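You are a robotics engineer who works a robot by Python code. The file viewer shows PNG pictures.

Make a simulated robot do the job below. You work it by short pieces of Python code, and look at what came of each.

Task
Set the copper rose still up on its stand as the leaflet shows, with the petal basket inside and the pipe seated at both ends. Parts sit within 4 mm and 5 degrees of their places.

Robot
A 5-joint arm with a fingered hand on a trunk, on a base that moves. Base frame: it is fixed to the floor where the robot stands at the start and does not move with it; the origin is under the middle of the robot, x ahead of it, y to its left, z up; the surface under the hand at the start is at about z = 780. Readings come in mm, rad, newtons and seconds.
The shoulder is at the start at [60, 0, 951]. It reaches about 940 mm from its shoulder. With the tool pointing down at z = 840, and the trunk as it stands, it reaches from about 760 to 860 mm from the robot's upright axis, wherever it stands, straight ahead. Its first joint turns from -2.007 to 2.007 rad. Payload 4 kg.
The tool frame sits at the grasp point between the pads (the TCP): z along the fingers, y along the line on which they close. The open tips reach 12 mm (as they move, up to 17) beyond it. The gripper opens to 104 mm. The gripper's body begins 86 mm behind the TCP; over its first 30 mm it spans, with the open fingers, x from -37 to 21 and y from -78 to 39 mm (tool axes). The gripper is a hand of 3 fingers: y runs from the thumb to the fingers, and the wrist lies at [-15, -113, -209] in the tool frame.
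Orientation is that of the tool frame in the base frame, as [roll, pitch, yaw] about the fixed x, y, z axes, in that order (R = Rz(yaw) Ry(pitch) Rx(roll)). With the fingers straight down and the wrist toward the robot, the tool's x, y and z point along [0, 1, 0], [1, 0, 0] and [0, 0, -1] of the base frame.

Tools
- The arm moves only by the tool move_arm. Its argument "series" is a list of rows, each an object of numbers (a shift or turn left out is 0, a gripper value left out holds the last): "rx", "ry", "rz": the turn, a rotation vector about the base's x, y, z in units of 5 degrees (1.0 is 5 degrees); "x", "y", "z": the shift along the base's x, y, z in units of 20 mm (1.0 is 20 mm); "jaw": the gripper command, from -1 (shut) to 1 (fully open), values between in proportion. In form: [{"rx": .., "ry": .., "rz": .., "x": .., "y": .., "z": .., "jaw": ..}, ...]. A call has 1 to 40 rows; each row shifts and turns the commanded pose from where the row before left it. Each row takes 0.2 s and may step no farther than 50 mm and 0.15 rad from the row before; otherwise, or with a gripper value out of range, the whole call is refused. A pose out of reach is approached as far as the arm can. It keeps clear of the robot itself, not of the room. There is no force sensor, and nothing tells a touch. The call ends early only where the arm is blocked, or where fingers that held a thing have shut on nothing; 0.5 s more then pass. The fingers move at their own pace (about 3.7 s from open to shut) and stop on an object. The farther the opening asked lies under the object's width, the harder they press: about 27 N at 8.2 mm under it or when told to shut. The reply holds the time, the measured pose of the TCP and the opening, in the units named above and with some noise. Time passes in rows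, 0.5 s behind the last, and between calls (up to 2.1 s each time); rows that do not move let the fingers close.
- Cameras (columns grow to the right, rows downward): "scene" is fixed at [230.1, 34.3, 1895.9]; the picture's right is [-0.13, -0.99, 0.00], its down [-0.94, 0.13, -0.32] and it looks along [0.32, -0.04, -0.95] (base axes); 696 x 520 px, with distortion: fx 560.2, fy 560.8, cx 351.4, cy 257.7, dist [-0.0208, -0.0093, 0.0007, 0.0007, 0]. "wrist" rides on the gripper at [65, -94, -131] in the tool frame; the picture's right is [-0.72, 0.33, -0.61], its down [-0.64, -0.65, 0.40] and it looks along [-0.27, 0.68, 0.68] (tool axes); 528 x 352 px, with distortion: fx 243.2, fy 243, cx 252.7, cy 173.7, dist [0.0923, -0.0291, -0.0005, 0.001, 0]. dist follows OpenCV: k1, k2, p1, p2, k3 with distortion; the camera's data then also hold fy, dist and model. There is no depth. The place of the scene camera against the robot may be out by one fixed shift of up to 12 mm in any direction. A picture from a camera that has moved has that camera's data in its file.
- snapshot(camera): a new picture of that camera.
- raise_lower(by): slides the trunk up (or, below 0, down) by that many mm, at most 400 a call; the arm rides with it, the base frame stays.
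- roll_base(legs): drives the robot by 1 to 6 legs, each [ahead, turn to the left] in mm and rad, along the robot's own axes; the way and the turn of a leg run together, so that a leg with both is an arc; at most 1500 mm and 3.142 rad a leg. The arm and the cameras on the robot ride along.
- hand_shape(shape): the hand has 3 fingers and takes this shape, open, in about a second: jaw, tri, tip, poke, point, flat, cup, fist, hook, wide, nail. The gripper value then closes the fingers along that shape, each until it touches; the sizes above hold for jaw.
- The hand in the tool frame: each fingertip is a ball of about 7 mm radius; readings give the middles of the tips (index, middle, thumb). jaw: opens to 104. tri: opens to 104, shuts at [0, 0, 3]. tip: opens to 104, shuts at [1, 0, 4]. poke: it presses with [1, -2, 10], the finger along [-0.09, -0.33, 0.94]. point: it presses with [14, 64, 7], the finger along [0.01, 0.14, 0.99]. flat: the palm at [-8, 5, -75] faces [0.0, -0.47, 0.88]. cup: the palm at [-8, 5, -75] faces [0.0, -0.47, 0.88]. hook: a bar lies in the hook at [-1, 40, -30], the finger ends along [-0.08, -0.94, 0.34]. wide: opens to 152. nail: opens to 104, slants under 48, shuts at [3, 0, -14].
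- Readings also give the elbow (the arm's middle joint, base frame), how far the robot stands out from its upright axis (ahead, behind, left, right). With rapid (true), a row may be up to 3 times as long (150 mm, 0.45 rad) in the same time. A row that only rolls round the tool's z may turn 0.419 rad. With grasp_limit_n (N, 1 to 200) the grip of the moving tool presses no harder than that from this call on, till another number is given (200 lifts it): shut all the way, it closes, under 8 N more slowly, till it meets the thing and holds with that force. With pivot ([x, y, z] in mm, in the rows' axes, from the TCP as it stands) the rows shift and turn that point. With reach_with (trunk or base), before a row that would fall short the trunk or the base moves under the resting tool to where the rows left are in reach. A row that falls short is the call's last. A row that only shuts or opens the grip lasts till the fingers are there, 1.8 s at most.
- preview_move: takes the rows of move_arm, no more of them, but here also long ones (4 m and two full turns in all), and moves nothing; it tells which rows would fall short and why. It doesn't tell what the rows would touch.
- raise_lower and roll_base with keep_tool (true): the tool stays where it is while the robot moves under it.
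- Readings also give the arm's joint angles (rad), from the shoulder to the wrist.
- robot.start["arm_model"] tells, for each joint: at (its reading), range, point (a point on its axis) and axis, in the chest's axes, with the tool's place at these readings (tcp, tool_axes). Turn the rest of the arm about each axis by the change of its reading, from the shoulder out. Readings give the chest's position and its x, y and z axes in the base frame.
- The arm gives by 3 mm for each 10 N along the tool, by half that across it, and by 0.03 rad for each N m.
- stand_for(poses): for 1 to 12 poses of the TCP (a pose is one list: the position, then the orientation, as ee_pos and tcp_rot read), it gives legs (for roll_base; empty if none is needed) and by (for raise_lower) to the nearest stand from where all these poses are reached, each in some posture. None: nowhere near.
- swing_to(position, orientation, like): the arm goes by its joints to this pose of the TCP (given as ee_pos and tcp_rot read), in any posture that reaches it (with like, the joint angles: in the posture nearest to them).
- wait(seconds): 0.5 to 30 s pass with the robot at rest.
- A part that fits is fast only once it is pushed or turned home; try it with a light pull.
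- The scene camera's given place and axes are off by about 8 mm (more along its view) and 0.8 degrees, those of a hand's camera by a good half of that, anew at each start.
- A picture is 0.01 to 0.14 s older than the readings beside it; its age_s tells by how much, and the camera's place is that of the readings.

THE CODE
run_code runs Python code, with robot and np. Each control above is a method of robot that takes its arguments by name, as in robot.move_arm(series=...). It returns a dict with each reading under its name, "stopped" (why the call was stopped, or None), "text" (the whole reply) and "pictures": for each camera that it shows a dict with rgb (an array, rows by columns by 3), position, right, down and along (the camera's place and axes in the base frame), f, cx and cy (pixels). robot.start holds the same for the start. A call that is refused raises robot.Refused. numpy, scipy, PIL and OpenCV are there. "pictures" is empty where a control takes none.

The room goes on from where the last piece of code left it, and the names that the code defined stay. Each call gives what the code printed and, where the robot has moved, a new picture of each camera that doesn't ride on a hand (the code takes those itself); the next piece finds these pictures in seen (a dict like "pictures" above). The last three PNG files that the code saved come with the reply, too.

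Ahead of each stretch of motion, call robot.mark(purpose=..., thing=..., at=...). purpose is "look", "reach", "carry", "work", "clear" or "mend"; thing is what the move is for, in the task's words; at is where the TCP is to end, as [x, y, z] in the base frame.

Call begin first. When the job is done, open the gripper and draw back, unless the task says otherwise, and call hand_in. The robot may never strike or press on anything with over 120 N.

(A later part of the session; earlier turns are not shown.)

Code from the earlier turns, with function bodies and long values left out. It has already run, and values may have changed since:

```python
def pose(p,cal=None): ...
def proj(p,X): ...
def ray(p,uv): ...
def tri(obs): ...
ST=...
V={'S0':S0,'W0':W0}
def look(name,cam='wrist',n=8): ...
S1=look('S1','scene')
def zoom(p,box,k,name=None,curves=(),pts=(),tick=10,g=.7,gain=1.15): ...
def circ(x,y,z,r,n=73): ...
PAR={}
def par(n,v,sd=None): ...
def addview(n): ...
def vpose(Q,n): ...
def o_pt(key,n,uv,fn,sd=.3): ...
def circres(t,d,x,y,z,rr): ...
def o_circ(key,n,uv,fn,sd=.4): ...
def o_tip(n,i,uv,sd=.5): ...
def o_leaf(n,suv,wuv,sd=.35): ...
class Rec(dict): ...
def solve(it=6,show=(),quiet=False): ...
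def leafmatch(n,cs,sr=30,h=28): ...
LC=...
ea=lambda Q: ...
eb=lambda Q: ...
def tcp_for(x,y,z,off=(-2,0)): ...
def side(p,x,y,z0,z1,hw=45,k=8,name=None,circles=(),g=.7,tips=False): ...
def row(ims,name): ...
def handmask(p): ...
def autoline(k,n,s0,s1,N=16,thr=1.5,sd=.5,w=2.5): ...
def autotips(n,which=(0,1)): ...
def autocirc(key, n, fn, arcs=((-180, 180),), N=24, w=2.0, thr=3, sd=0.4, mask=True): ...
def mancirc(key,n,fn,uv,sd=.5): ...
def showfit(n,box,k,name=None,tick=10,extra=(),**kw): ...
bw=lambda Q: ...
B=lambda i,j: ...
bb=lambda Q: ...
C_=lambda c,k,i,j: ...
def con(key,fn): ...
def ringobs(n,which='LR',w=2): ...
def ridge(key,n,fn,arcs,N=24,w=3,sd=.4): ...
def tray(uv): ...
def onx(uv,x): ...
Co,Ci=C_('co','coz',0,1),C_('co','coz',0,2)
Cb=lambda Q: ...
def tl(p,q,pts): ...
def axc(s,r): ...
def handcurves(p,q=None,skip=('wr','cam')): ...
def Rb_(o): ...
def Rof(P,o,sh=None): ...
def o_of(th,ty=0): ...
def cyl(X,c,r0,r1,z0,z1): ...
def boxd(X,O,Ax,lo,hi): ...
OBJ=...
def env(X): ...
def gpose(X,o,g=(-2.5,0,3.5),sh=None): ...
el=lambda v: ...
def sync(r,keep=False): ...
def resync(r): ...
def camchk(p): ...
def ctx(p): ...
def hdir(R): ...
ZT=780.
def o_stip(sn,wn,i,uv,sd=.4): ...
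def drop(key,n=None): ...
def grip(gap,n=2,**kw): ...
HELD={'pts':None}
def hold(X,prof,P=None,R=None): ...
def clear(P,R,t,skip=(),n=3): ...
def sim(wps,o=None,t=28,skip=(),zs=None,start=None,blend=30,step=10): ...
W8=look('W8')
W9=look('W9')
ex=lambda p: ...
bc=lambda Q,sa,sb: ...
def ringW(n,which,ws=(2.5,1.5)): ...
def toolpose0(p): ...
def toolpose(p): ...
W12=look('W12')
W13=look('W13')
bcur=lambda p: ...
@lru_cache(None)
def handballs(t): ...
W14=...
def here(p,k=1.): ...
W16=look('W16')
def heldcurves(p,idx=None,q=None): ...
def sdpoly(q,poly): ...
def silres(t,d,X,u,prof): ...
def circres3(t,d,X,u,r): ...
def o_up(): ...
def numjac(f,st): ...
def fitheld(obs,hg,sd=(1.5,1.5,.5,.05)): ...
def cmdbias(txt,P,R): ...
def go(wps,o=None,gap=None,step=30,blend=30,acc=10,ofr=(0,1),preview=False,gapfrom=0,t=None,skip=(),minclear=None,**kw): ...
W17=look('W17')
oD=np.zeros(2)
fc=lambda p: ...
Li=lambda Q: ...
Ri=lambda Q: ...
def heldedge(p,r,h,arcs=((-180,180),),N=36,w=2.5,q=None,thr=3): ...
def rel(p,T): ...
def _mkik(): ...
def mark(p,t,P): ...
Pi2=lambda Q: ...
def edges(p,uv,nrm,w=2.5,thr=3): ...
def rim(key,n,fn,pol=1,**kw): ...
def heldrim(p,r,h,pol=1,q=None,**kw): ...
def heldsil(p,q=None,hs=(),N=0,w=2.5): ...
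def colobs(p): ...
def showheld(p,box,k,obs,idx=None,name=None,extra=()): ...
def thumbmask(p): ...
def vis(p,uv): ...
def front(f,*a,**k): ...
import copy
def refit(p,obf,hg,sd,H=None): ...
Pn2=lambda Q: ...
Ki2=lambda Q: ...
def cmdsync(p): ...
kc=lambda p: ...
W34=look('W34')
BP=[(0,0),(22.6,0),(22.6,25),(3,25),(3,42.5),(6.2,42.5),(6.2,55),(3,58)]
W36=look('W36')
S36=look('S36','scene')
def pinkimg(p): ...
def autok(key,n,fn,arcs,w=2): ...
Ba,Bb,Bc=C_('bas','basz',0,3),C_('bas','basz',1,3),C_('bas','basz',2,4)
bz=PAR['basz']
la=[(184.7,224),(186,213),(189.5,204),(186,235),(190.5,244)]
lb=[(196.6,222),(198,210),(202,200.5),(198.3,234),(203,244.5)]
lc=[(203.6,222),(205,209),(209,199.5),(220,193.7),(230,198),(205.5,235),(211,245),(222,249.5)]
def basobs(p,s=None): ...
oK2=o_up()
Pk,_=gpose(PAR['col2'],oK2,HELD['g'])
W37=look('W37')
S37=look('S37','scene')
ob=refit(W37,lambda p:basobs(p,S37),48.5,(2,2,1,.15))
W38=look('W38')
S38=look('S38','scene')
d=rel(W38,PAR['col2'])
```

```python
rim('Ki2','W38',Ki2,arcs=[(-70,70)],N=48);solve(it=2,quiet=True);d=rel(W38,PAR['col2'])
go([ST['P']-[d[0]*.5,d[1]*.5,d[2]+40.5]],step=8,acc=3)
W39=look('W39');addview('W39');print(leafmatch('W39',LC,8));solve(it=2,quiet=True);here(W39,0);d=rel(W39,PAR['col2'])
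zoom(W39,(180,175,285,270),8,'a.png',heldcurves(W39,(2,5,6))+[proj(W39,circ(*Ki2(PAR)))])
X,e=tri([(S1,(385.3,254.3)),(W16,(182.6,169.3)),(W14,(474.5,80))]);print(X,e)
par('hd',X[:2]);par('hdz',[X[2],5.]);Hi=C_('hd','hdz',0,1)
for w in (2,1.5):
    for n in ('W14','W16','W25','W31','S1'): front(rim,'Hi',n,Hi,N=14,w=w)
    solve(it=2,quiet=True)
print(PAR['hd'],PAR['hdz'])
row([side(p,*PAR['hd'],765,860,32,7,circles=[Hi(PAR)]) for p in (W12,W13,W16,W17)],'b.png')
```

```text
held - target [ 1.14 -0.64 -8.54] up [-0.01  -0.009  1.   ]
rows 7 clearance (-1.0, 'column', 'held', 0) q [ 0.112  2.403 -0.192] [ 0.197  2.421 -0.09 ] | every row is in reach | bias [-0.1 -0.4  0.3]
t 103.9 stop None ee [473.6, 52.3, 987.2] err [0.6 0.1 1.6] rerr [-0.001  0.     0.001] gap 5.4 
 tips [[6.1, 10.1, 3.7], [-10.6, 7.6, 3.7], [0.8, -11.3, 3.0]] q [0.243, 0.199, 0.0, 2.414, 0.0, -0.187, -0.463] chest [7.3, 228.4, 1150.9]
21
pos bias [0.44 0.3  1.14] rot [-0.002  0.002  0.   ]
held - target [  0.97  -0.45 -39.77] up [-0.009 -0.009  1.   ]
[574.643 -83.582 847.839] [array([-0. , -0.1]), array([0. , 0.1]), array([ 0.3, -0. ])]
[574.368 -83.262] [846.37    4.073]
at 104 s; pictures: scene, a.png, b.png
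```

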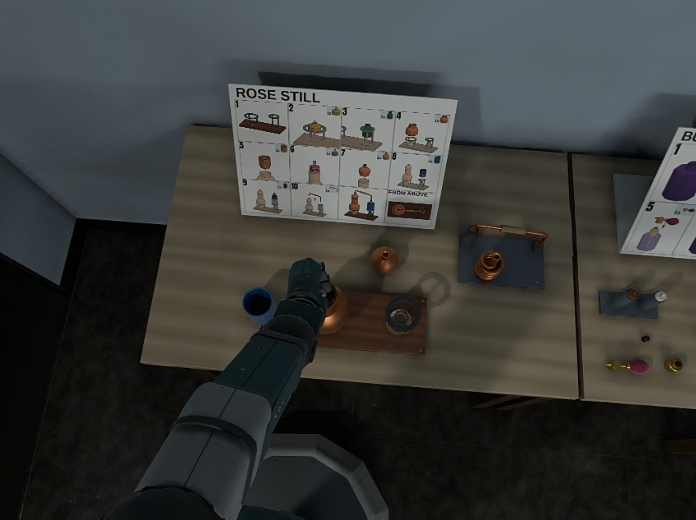

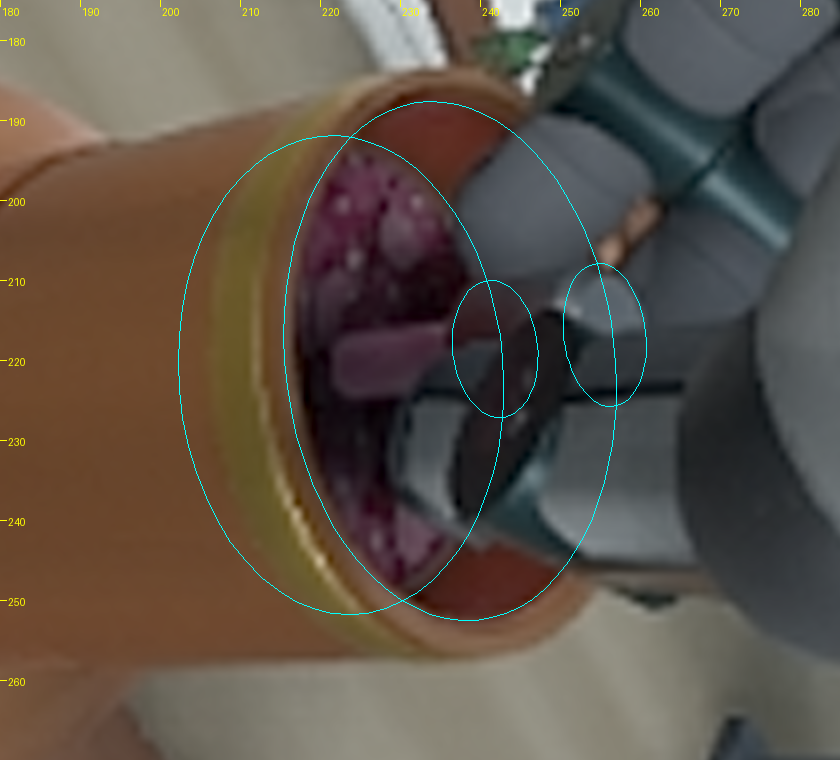

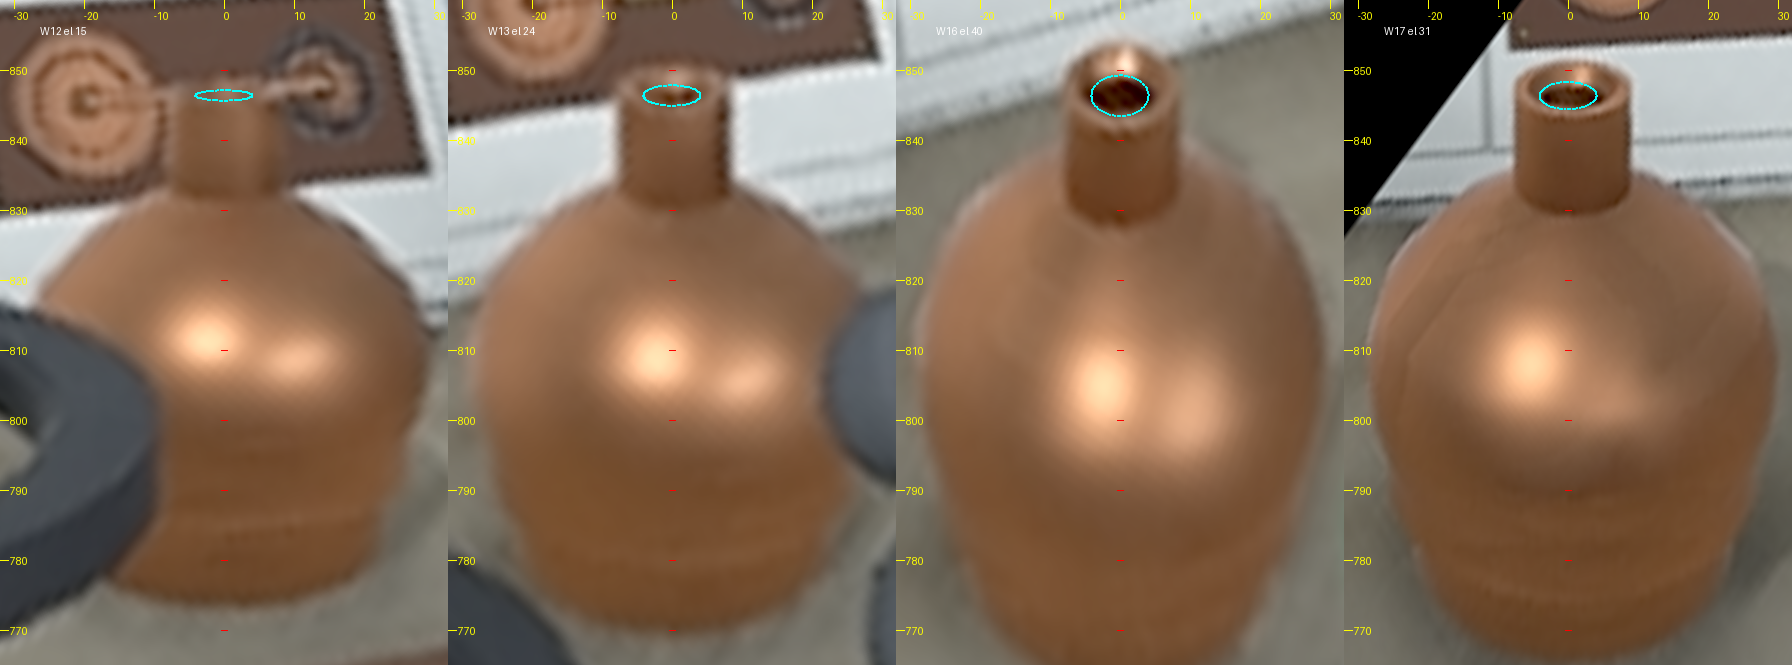

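```python
HELD['pts']=None;OBJ['knob']=(PAR['col2'][:2].copy(),0,6.2,960,993);OBJ['head']=(PAR['hd'].copy(),0,29,780,818);OBJ['headneck']=(PAR['hd'].copy(),0,8.3,818,848)
mark('clear','petal basket',ST['P']+[0,0,32])
grip(20,1)
go([ST['P']+[0,0,32]],step=18,acc=8,minclear=1)
W40=look('W40');addview('W40');print(leafmatch('W40',LC,8))
gH=(-1.6,-.8,3.9);Pg,Rg=gpose([*PAR['hd'],808.5],oD,gH);mark('reach','onion head',Pg)
go([[545,-45,1020],Pg+[0,0,100],Pg+[0,0,36]],oD,gap=78,blend=[50,50],step=35,minclear=5)
W41=look('W41');addview('W41');S41=look('S41','scene');addview('S41');print(leafmatch('W41',LC,8));front(rim,'Hi','W41',Hi,N=14);solve(it=2,quiet=True,show=['hd','hdz']);here(W41,0)
HP=[(0,0),(21.5,0),(22.4,1),(22.4,12),(26,12),(26.3,18),(29,28),(26.5,38),(17,48),(8.2,53.5),(8.2,68),(6.5,68)]
row([zoom(W40,(160,185,265,275),8,None,[proj(W40,circ(*PAR['col2'][:2],PAR['col2'][2]-40+h,r)) for r,h in [(22.6,25),(6.2,42.5),(6.2,55),(23.3,40)]]),zoom(W41,(170,165,295,290),7,None,[proj(W41,circ(*PAR['hd'],ZT+h,r)) for r,h in [HP[i] for i in (6,9,10)]])],'a.png')
```

```text
t 104.8 stop None ee [473.7, 52.4, 987.3] err [0.7 0.2 1.7] rerr [-0.001  0.     0.001] gap 18.2 
 tips [[5.6, 16.8, 3.4], [-10.9, 18.1, 4.5], [-0.1, -18.3, 2.5]] q [0.243, 0.199, 0.0, 2.414, 0.0, -0.187, -0.463] chest [7.3, 228.4, 1150.9]
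rows 4 clearance (4.0, 'column', 'idx', 0) q [ 0.107  2.404 -0.179] [ 0.185  2.419 -0.085] | every row is in reach | bias [-0.2  0.  -0.5]
t 105.9 stop None ee [472.4, 53.2, 1016.5] err [-0.6  1.  -1.1] rerr [-0.004  0.     0.001] gap 18.5 
 tips [[5.6, 16.8, 3.4], [-10.9, 18.1, 4.5], [-0.1, -18.3, 2.5]] q [0.244, 0.11, 0.0, 2.4, 0.0, -0.086, -0.463] chest [7.3, 228.4, 1150.9]
21
rows 12 clearance (1.3, 'headneck', 'thumb', 11) q [ 0.118  1.815 -0.151] [0.832 2.388 0.036] | every row is in reach | bias [ 0.   0.1 -0.6]
Traceback (most recent call last):
  File "code65", line 8, in <module>
    go([[545,-45,1020],Pg+[0,0,100],Pg+[0,0,36]],oD,gap=78,blend=[50,50],step=35,minclear=5)
    ~~^^^^^^^^^^^^^^^^^^^^^^^^^^^^^^^^^^^^^^^^^^^^^^^^^^^^^^^^^^^^^^^^^^^^^^^^^^^^^^^^^^^^^^
  File "code40", line 20, in go
    if minclear is not None and cl[0]<minclear: raise RuntimeError('too close')
                                                ^^^^^^^^^^^^^^^^^^^^^^^^^^^^^^^
RuntimeError: too close
at 106 s; pictures: scene
```

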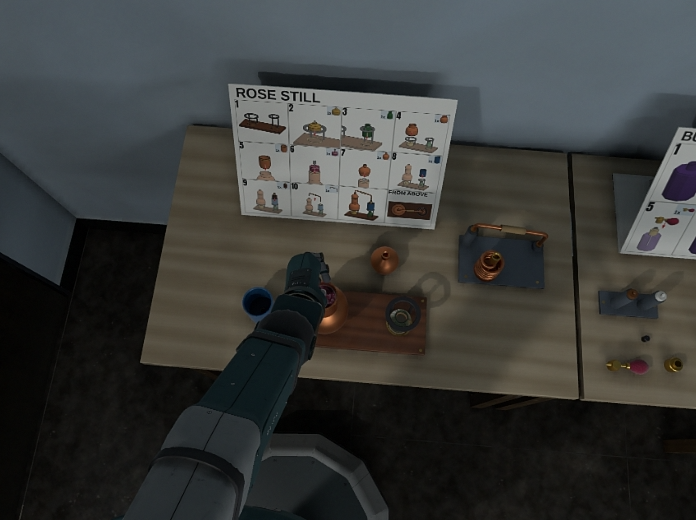

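```python
go([[545,-45,1020],Pg+[0,0,100],Pg+[0,0,36]],oD,gap=78,blend=[50,50],step=33,t=36,minclear=5)
W41=look('W41');addview('W41');S41=look('S41','scene');addview('S41');print(leafmatch('W41',LC,8));front(rim,'Hi','W41',Hi,N=14);solve(it=2,quiet=True,show=['hd','hdz']);here(W41,0)
HP=[(0,0),(21.5,0),(22.4,1),(22.4,12),(26,12),(26.3,18),(29,28),(26.5,38),(17,48),(8.2,53.5),(8.2,68),(6.5,68)]
row([zoom(W40,(160,185,265,275),8,None,[proj(W40,circ(*PAR['col2'][:2],PAR['col2'][2]-40+h,r)) for r,h in [(22.6,25),(6.2,42.5),(6.2,55),(23.3,40)]]),zoom(W41,(170,165,295,290),7,None,[proj(W41,circ(*PAR['hd'],ZT+h,r)) for r,h in [HP[i] for i in (6,9,10)]])],'a.png')
zoom(S41,(295,270,355,340),11,'b.png',[proj(S41,circ(*PAR['col2'][:2],PAR['col2'][2]-40+h,r)) for r,h in [(6.2,55),(23.3,40)]])
```

```text
rows 12 clearance (17.5, 'column', 'cam', 11) q [ 0.118  1.815 -0.151] [0.832 2.387 0.036] | every row is in reach | bias [-0.3  0.1 -0.6]
t 108.6 stop None ee [576.9, -82.4, 849.1] err [ 1.  -0.1  0.7] rerr [ 0.003  0.003 -0.   ] gap 79.7 
 tips [[6.3, 45.7, 4.3], [-11.3, 45.3, 4.1], [-0.1, -47.0, 3.1]] q [0.417, 0.834, 0.0, 1.805, 0.0, -0.14, 0.0] chest [7.5, 228.3, 1150.9]
7
hd [574.602 -83.474] +- [0.32 0.38]
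hdz [846.183   4.324] +- [0.4  0.07]
pos bias [0.85 0.06 1.12] rot [ 0.004  0.003 -0.   ]
at 109 s; pictures: scene, a.png, b.png
```

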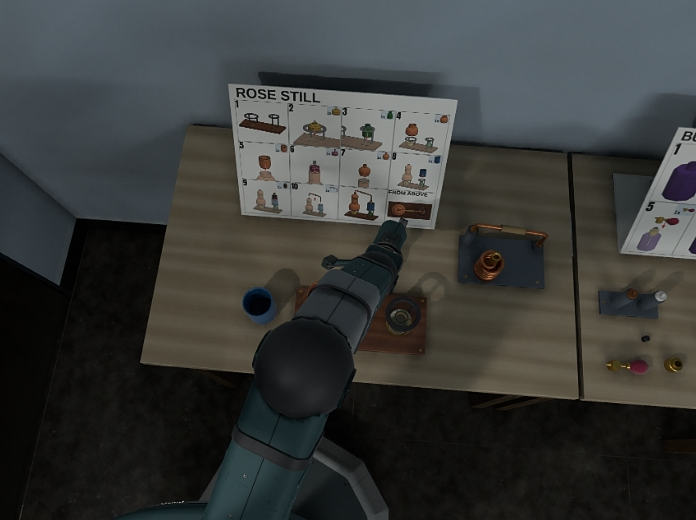

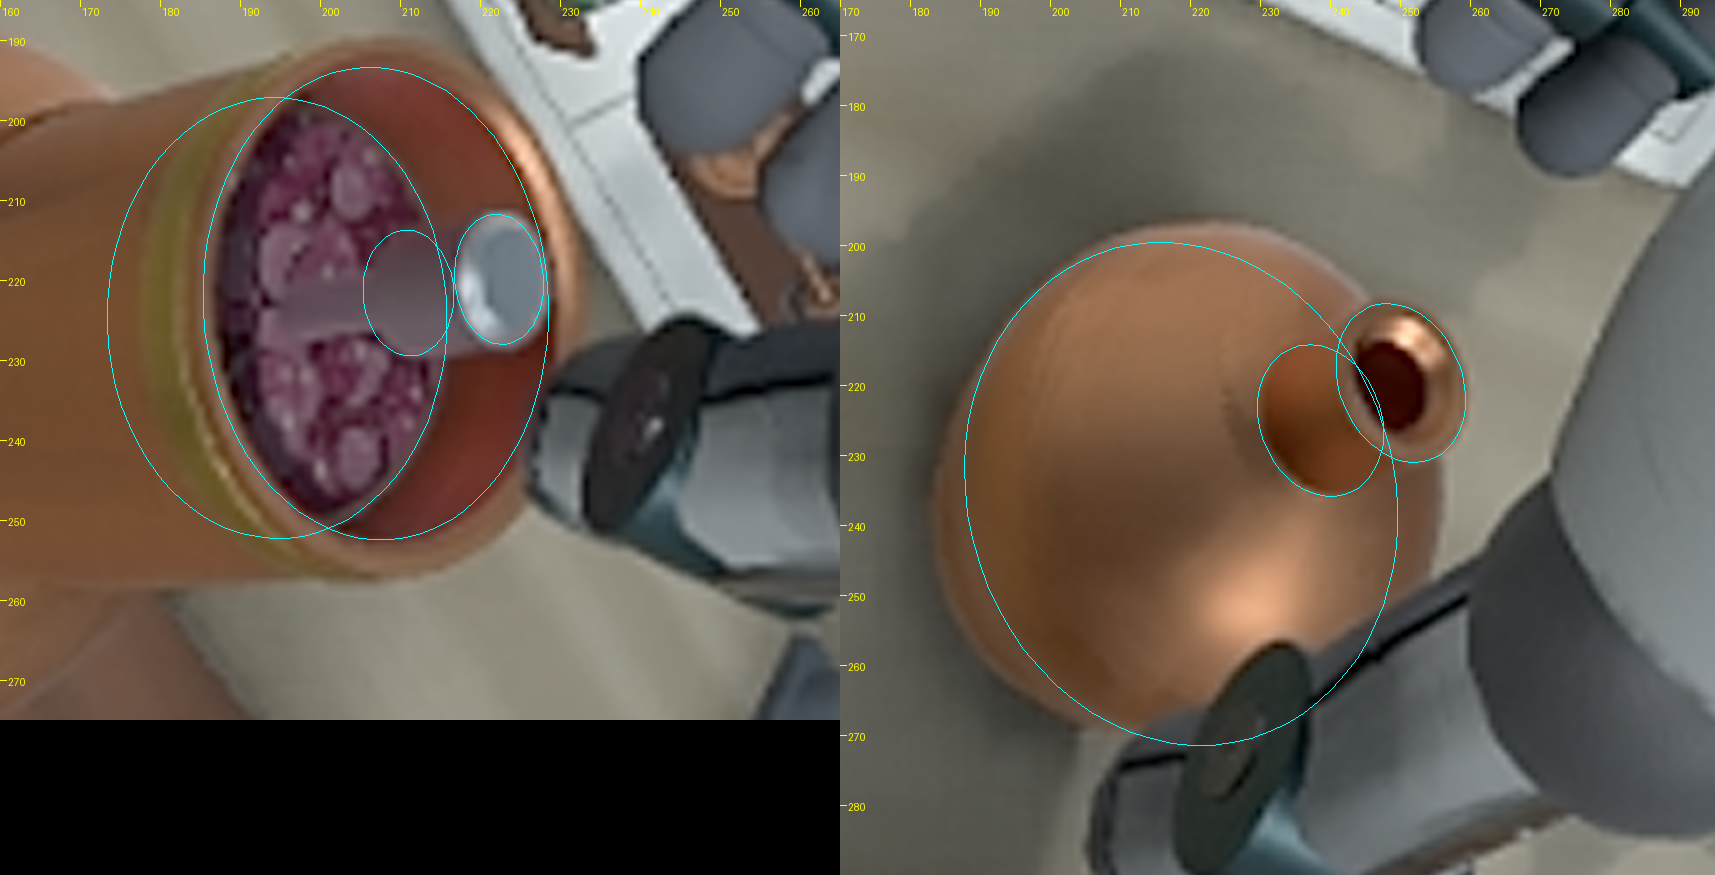

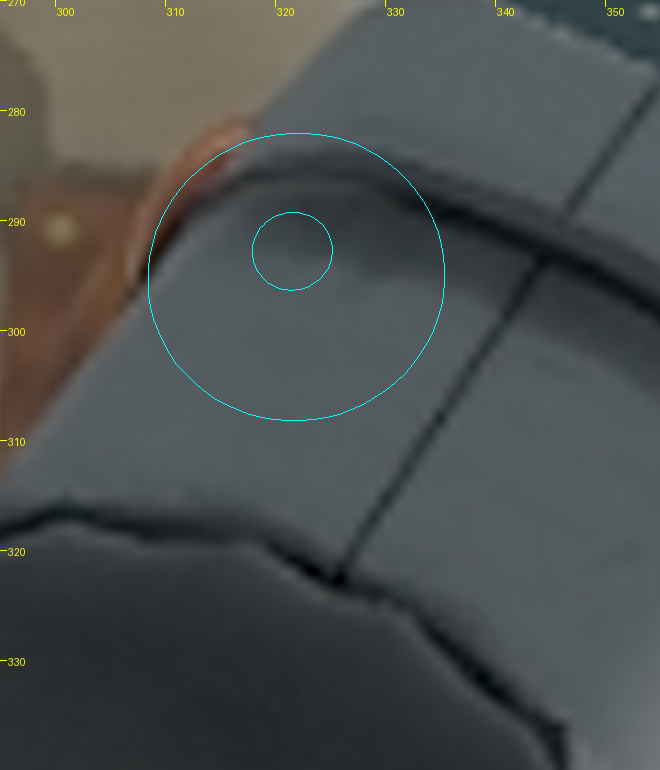

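```python
here(W41,.4)
Pg,Rg=gpose([*PAR['hd'],808.],oD,gH);print(clear(Pg,Rg,46,(),4))
go([Pg],step=14,acc=6,minclear=5)
W42=look('W42');addview('W42');leafmatch('W42',LC,8);front(rim,'Hi','W42',Hi,N=14);solve(it=2,quiet=True);here(W42,0)
grip(0,1,grasp_limit_n=15)
W43=look('W43');addview('W43');leafmatch('W43',LC,8);solve(it=2,quiet=True);here(W43,0)
hold(np.r_[PAR['hd'],ZT],HP,*toolpose(W42));H0=copy.deepcopy(HELD)
row([zoom(p,(195,165,300,270),8,None,heldcurves(p,(2,6,9,10))) for p in (W42,W43)],'a.png')
```

```text
pos bias [0.85 0.06 1.12] rot [ 0.004  0.003 -0.   ]
[(8.3, 'head', 'thumb'), (15.8, 'column', 'cam'), (19.1, 'board', 'thumb'), (20.2, 'table', 'idx')]
rows 5 clearance (8.3, 'head', 'thumb', 4) q [ 0.839  1.78  -0.207] [ 0.923  1.811 -0.155] | every row is in reach | bias [ 0.  -0.5 -0.7]
t 109.9 stop None ee [576.9, -83.5, 812.1] err [ 0.8 -1.   0.2] rerr [0.001 0.003 0.002] gap 79.7 
 tips [[6.3, 45.7, 4.3], [-11.3, 45.3, 4.1], [-0.1, -47.0, 3.1]] q [0.417, 0.925, 0.0, 1.77, 0.0, -0.197, -0.002] chest [7.4, 228.4, 1150.9]
pos bias [ 0.42 -0.53  0.49] rot [0.002 0.002 0.002]
t 111.8 stop None ee [576.6, -83.4, 811.9] err [ 0.5 -0.9  0. ] rerr [0.001 0.003 0.002] gap 49.3 
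 tips [[6.3, 29.1, 3.8], [-11.2, 30.1, 4.7], [0.5, -35.8, 3.1]] q [0.417, 0.925, 0.0, 1.772, 0.0, -0.197, -0.002] chest [7.4, 228.4, 1150.9]
pos bias [ 0.32 -0.35  0.22] rot [0.002 0.002 0.002]
at 112 s; pictures: scene, a.png
```

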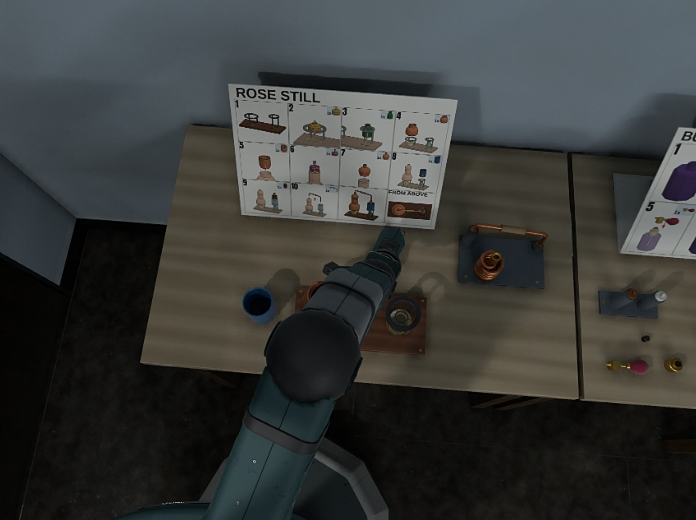

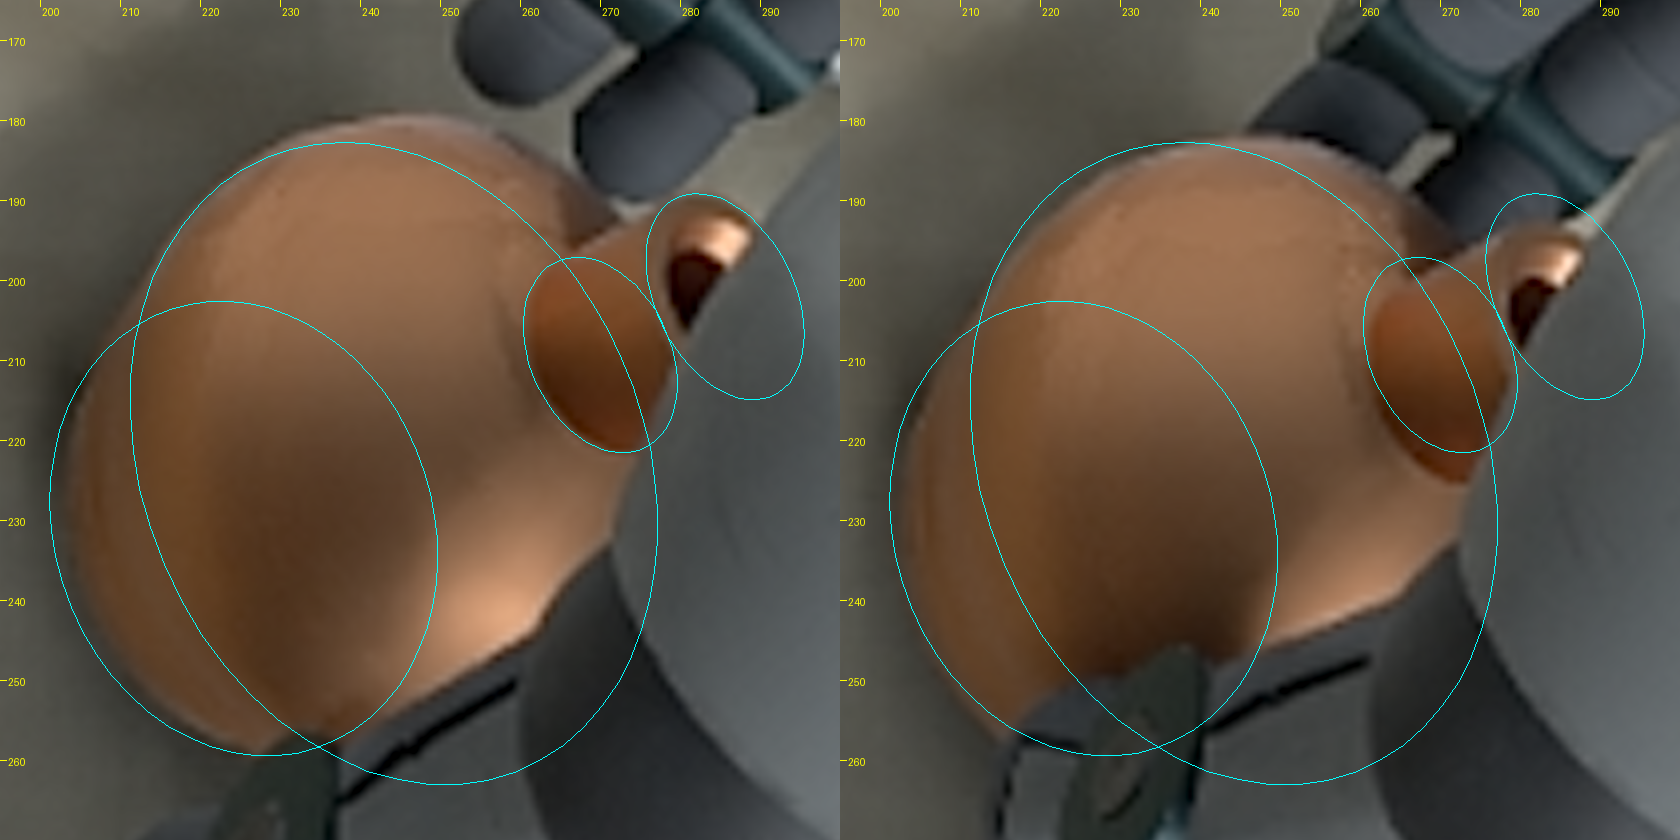

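```python
def silpts(p,q=None,N=40,w=3,hr=(0,1e3)):
    P,R=toolpose(q or p);u=R@HELD['u'];X=P+R@HELD['g'];t,_=pose(p);pts=P+HELD['pts']@R.T;hh=(pts-X)@u;uv=proj(p,pts[(hh>=hr[0]-.1)&(hh<=hr[1])]);c=uv.mean(0)
    an=np.linspace(0,2*np.pi,N,endpoint=False);D=np.c_[np.cos(an),np.sin(an)];lo=np.zeros(N);hi=np.full(N,90.);prof=HELD['prof'][HELD['prof'][:,1]<=hr[1]]
    for _ in range(11):
        m=(lo+hi)/2;v=silres(*ray(p,c+D*m[:,None]),X,u,prof);lo=np.where(v<0,m,lo);hi=np.where(v<0,hi,m)
    uv=c+D*lo[:,None];ok=vis(p,uv)&(silres(*ray(p,uv+3*D),X,u,HELD['prof'])>.005);return edges(p,uv[ok],D[ok],w,2)
def headobs(p,w=3): return [(p,p,'sil',silpts(p,hr=(0,54),w=w),.5),(p,p,(8.2,53.5),heldedge(p,8.2,53.5,[(-80,80)],24,w),.4),(p,p,'sil',heldsil(p,hs=[(8.2,58,67,-1)],w=w),.6)]
def diffit(p,pref,obf,hg,sd,guess=(0,0,0)):
    HELD.update(copy.deepcopy(H0));refit(pref,obf,hg,sd);dg=HELD['g']-H0['g'];du=HELD['u']-H0['u']
    HELD['g']=HELD['g']+guess;HELD['pts']=HELD['pts']+guess;ob=refit(p,obf,hg,sd);HELD['g']=HELD['g']-dg;HELD['u']=HELD['u']-du;HELD['u']/=np.linalg.norm(HELD['u']);HELD['pts']=HELD['pts']-dg
    print('=> moved',HELD['g']-H0['g'],'lean',np.degrees(HELD['u']-H0['u']));return ob
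ob=diffit(W43,W42,headobs,28,(2.5,2.5,.5,.03),(0,-2.2,0))
del OBJ['head'],OBJ['headneck']
Pk,_=gpose(PAR['col2'],oD,HELD['g']);mark('carry','onion head',Pk-[0,0,12])
go([ST['P']+[0,0,150],[535,-30,1048],Pk+[0,0,40],Pk+[0,0,7]],blend=[60,45,14],step=33,acc=7,skip=['table','knob'],minclear=5)
W44=look('W44');addview('W44');S44=look('S44','scene');addview('S44');print(leafmatch('W44',LC,8));rim('Ki2','W44',Ki2,arcs=[(-50,50)],N=48,w=1.5);solve(it=2,quiet=True,show=['col2']);here(W44,0)
ob=diffit(W44,W42,headobs,28,(2.5,2.5,.5,.03),(0,-2.2,0));d=rel(W44,PAR['col2'])
row([showheld(W44,(180,170,300,280),8,ob,(2,6,9,10),extra=[proj(W44,circ(*Ki2(PAR)))]),zoom(S44,(295,260,355,325),11,None,heldcurves(S44,(6,),W44))],'a.png')
```

```text
held shift [-0.751 -1.404 -0.087] lean deg [1.28  1.809] dr [ 0.509 -0.045  0.219] +- [0.34 0.39 0.49] [0.5 0.4] rms 1.87 g [-2.761  1.148 32.432] u [ 0.023 -0.035 -0.999]
held shift [-0.847 -1.532 -0.229] lean deg [1.7   1.864] dr [ 0.608 -0.216  0.147] +- [0.33 0.42 0.52] [0.4 0.4] rms 1.78 g [-3.062  1.303 32.568] u [ 0.03  -0.036 -0.999]
held shift [-1.67   1.101 -0.306] lean deg [2.813 2.095] dr [ 0.787 -0.573 -0.678] +- [0.5  0.47 0.6 ] [0.7 0.6] rms 2.14 g [-4.427 -1.218 32.627] u [ 0.049 -0.04  -0.998]
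held shift [-1.676  0.757 -0.368] lean deg [1.322 1.596] dr [ 0.577 -0.188 -0.363] +- [0.46 0.51 0.65] [0.6 0.5] rms 2.34 g [-3.707 -1.116 32.723] u [ 0.024 -0.031 -0.999]
=> moved [-0.645 -2.419  0.155] lean [-0.377  0.267  0.001]
rows 16 clearance (6.5, 'column', 'held', 15) q [ 0.075  1.784 -0.201] [0.913 2.35  0.161] | every row is in reach | bias [-0.5 -0.4 -0.4]
t 115.3 stop None ee [478.7, 51.2, 1012.7] err [ 1.4 -0.4 -1.9] rerr [ 0.001  0.005 -0.004] gap 48.3 
 tips [[5.9, 28.0, 3.6], [-11.0, 28.8, 3.9], [1.2, -36.9, 3.6]] q [0.281, 0.145, 0.0, 2.344, 0.0, 0.01, 0.003] chest [7.6, 228.4, 1150.9]
24
col2 [473.158  51.281 975.148] +- [0.27 0.27 0.4 ]
pos bias [ 0.69 -0.41 -1.96] rot [ 0.004  0.006 -0.005]
held shift [-0.681 -1.371 -0.052] lean deg [1.268 1.842] dr [ 0.498 -0.058  0.222] +- [0.34 0.38 0.47] [0.5 0.4] rms 1.87 g [-2.685  1.131 32.397] u [ 0.023 -0.035 -0.999]
held shift [-0.753 -1.5   -0.188] lean deg [1.659 1.801] dr [ 0.567 -0.231  0.148] +- [0.31 0.4  0.49] [0.4 0.4] rms 1.78 g [-2.948  1.241 32.529] u [ 0.029 -0.035 -0.999]
held shift [-1.281  1.816 -0.157] lean deg [0.673 0.821] dr [ 0.433 -0.004 -0.285] +- [0.4  0.42 0.51] [0.6 0.5] rms 2.38 g [-2.995 -2.554 32.53 ] u [ 0.012 -0.018 -1.   ]
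held shift [-0.982  2.023 -0.34 ] lean deg [0.617 1.589] dr [ 0.149 -0.632 -0.124] +- [0.42 0.5  0.62] [0.7 0.6] rms 1.8 g [-2.668 -2.385 32.705] u [ 0.011 -0.031 -0.999]
=> moved [ 0.28  -3.626  0.177] lean [-1.04   0.211  0.009]
held - target [-0.13  1.01  4.99] up [-0.001 -0.02   1.   ]
at 115 s; pictures: scene, a.png
```

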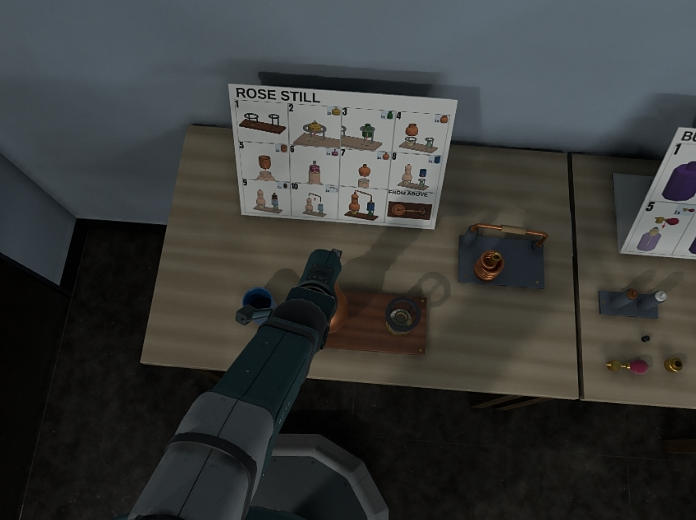

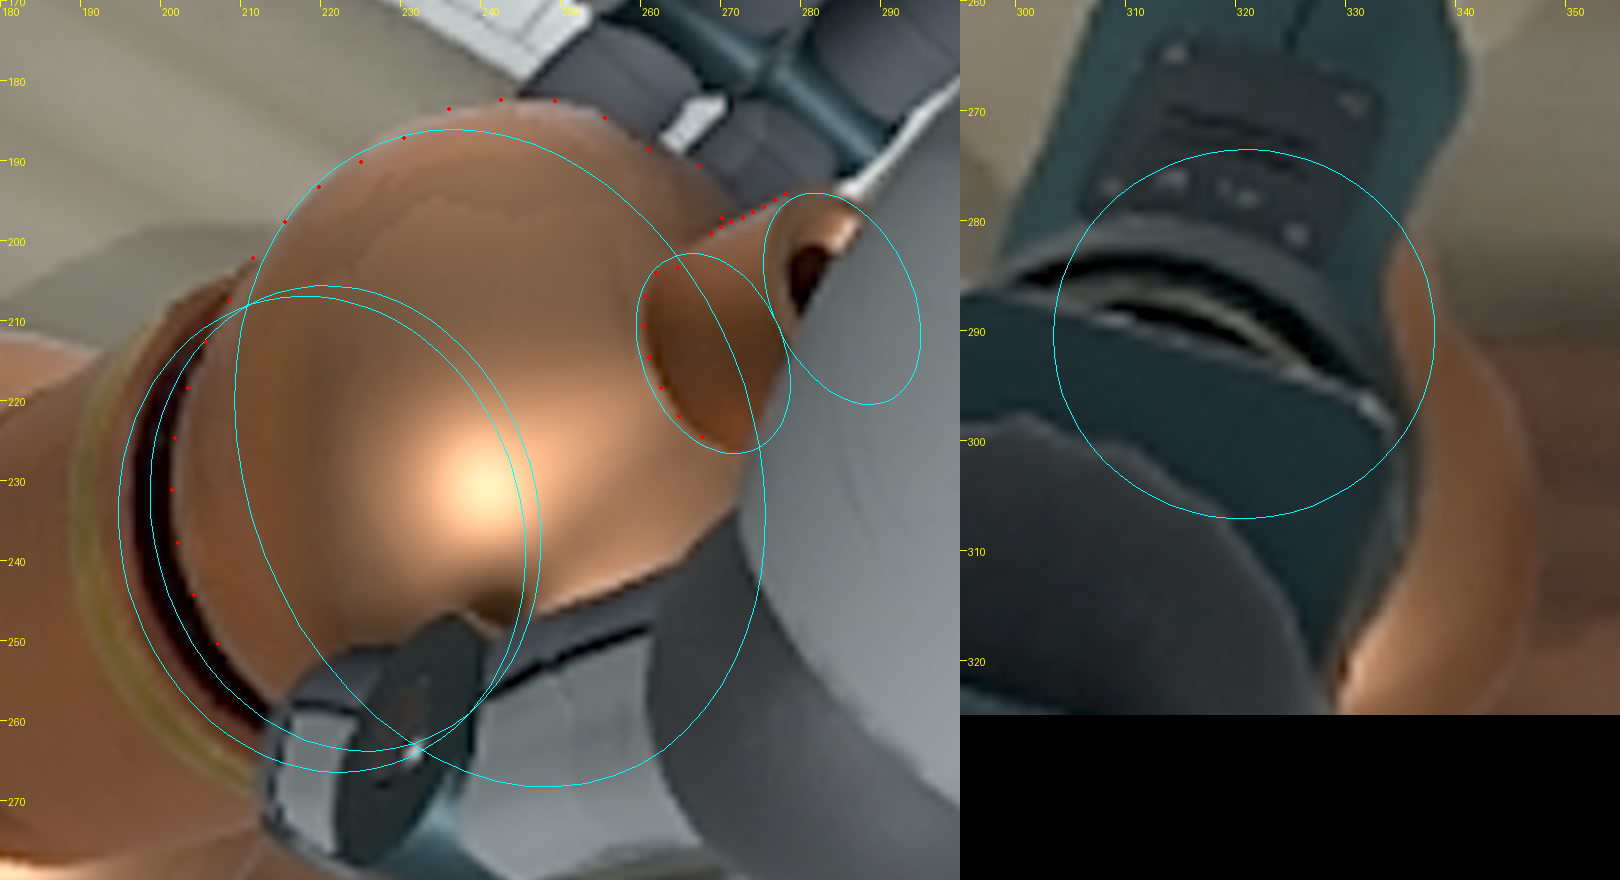

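```python
drop('Ki2','W38');drop('Ki2','W44')
par('col3',PAR['col2'][:2]+[1,-.5]);Ki3=lambda Q:(*Q['col3'],Q['col2'][2],Q['colz'][2])
for w in (2.5,2):
    rim('Ki3','W40',Ki3,arcs=[(-160,110)],N=40,w=w);rim('Ki3','W44',Ki3,arcs=[(-55,55)],N=48,w=w);solve(it=2,quiet=True,show=['col2','col3'])
T=np.r_[PAR['col3'],PAR['col2'][2]];HELD['g']=HELD['g']+[-.2,.3,0];d=rel(W44,T)
i1=showfit('W44',(180,190,250,280),8);i2=showfit('W40',(170,180,240,270),8)
go([ST['P']-[d[0],d[1],2.5],ST['P']-[d[0],d[1],d[2]+5]],step=3,acc=3,blend=1)
W45=look('W45');addview('W45');print(leafmatch('W45',LC,8));solve(it=2,quiet=True);here(W45,0);d=rel(W45,T)
row([i1,i2,zoom(W45,(185,175,295,275),7,None,heldcurves(W45,(6,9,10))+[proj(W45,circ(*Ki3(PAR)))])],'a.png')
```

```text
col2 [473.295  51.119 974.828] +- [0.27 0.27 0.4 ]
col3 [474.277  50.266] +- [0.36 0.34]
col2 [473.31   51.105 974.798] +- [0.27 0.27 0.4 ]
col3 [474.303  50.24 ] +- [0.36 0.34]
held - target [-1.62  1.89  5.35] up [-0.002 -0.02   1.   ]
rows 5 clearance (-5.7, 'knob', 'held', 0) q [ 0.141  2.345 -0.022] [0.168 2.35  0.007] | every row is in reach | bias [-0.4  0.2 -0.2]
t 116.7 stop None ee [478.9, 50.7, 1002.2] err [-0.   1.  -2.1] rerr [ 0.001  0.004 -0.001] gap 48.3 
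 tips [[5.9, 28.0, 3.6], [-10.6, 28.6, 4.8], [-0.4, -36.2, 3.1]] q [0.283, 0.173, 0.0, 2.344, 0.0, -0.017, 0.002] chest [7.4, 228.3, 1150.9]
23
pos bias [-0.47  0.7  -1.04] rot [ 0.003  0.003 -0.004]
held - target [-0.54  0.93 -4.1 ] up [-0.004 -0.019  1.   ]
at 117 s; pictures: scene, a.png
```

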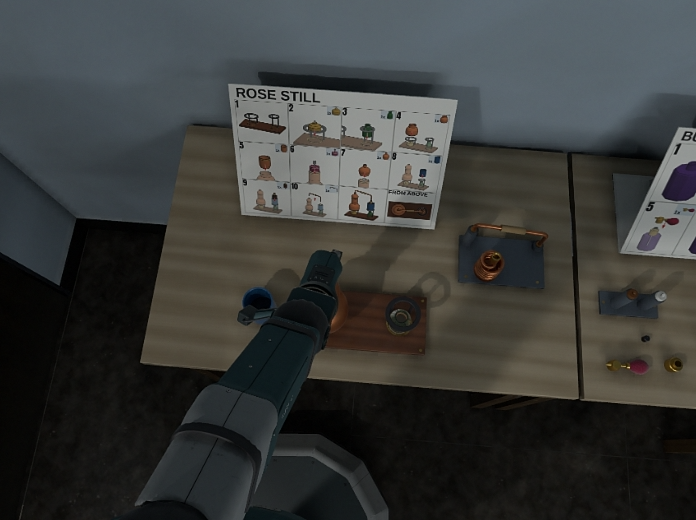

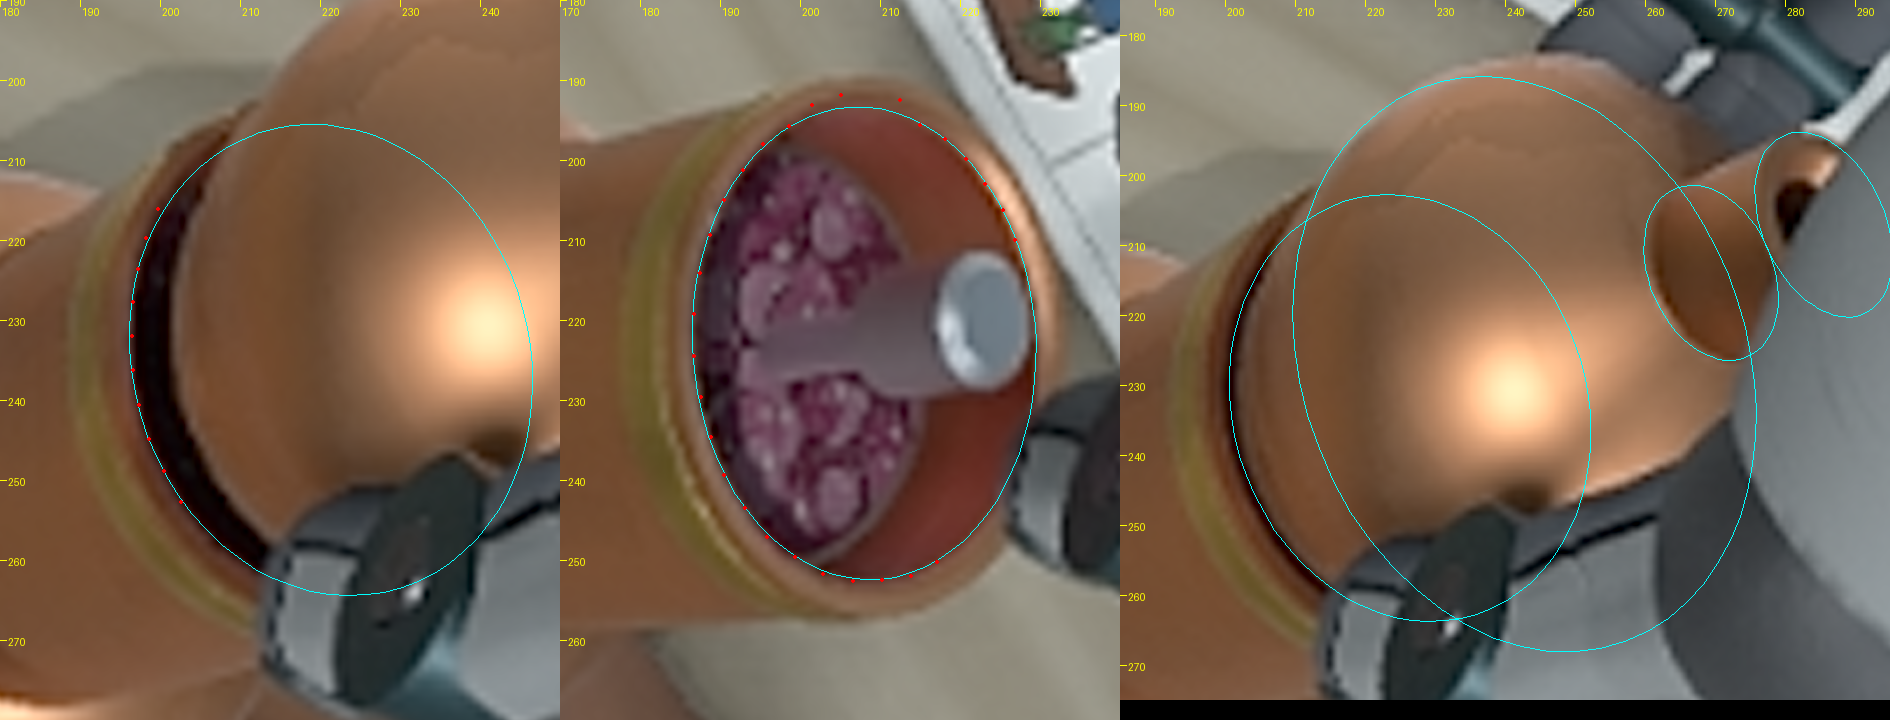

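```python
go([ST['P']+[-.2,.3,-11]],step=4,acc=3)
W46=look('W46');addview('W46');print(leafmatch('W46',LC,8));solve(it=2,quiet=True);here(W46,0);d=rel(W46,T)
zoom(W46,(175,170,295,280),8,'a.png',heldcurves(W46,(6,9,10))+[proj(W46,circ(*Ki3(PAR)))])
print(PAR['co'],PAR['coz'])
row([side(p,*PAR['co'],755,875,38,6,circles=[(785,29.7),(780,23),Ci(PAR)]) for p in (W9,W8,W12)],'b.png')
```

```text
rows 4 clearance (-5.2, 'knob', 'held', 1) q [ 0.172  2.351 -0.057] [ 0.196  2.357 -0.027] | every row is in reach | bias [-0.2  0.4 -0.1]
t 117.7 stop None ee [479.4, 49.9, 994.2] err [ 0.7 -0.1  0.9] rerr [ 0.001  0.002 -0.002] gap 48.6 
 tips [[5.9, 28.0, 3.6], [-10.6, 28.6, 4.8], [-0.4, -36.2, 3.1]] q [0.283, 0.197, 0.0, 2.347, 0.0, -0.049, 0.002] chest [6.9, 228.7, 1151.0]
21
pos bias [ 0.31 -0.53  1.41] rot [ 0.001  0.    -0.003]
held - target [  0.14  -0.06 -12.67] up [-0.007 -0.018  1.   ]
[508.677 178.472] [857.382  29.612  26.42   29.263]
at 118 s; pictures: scene, a.png, b.png
```

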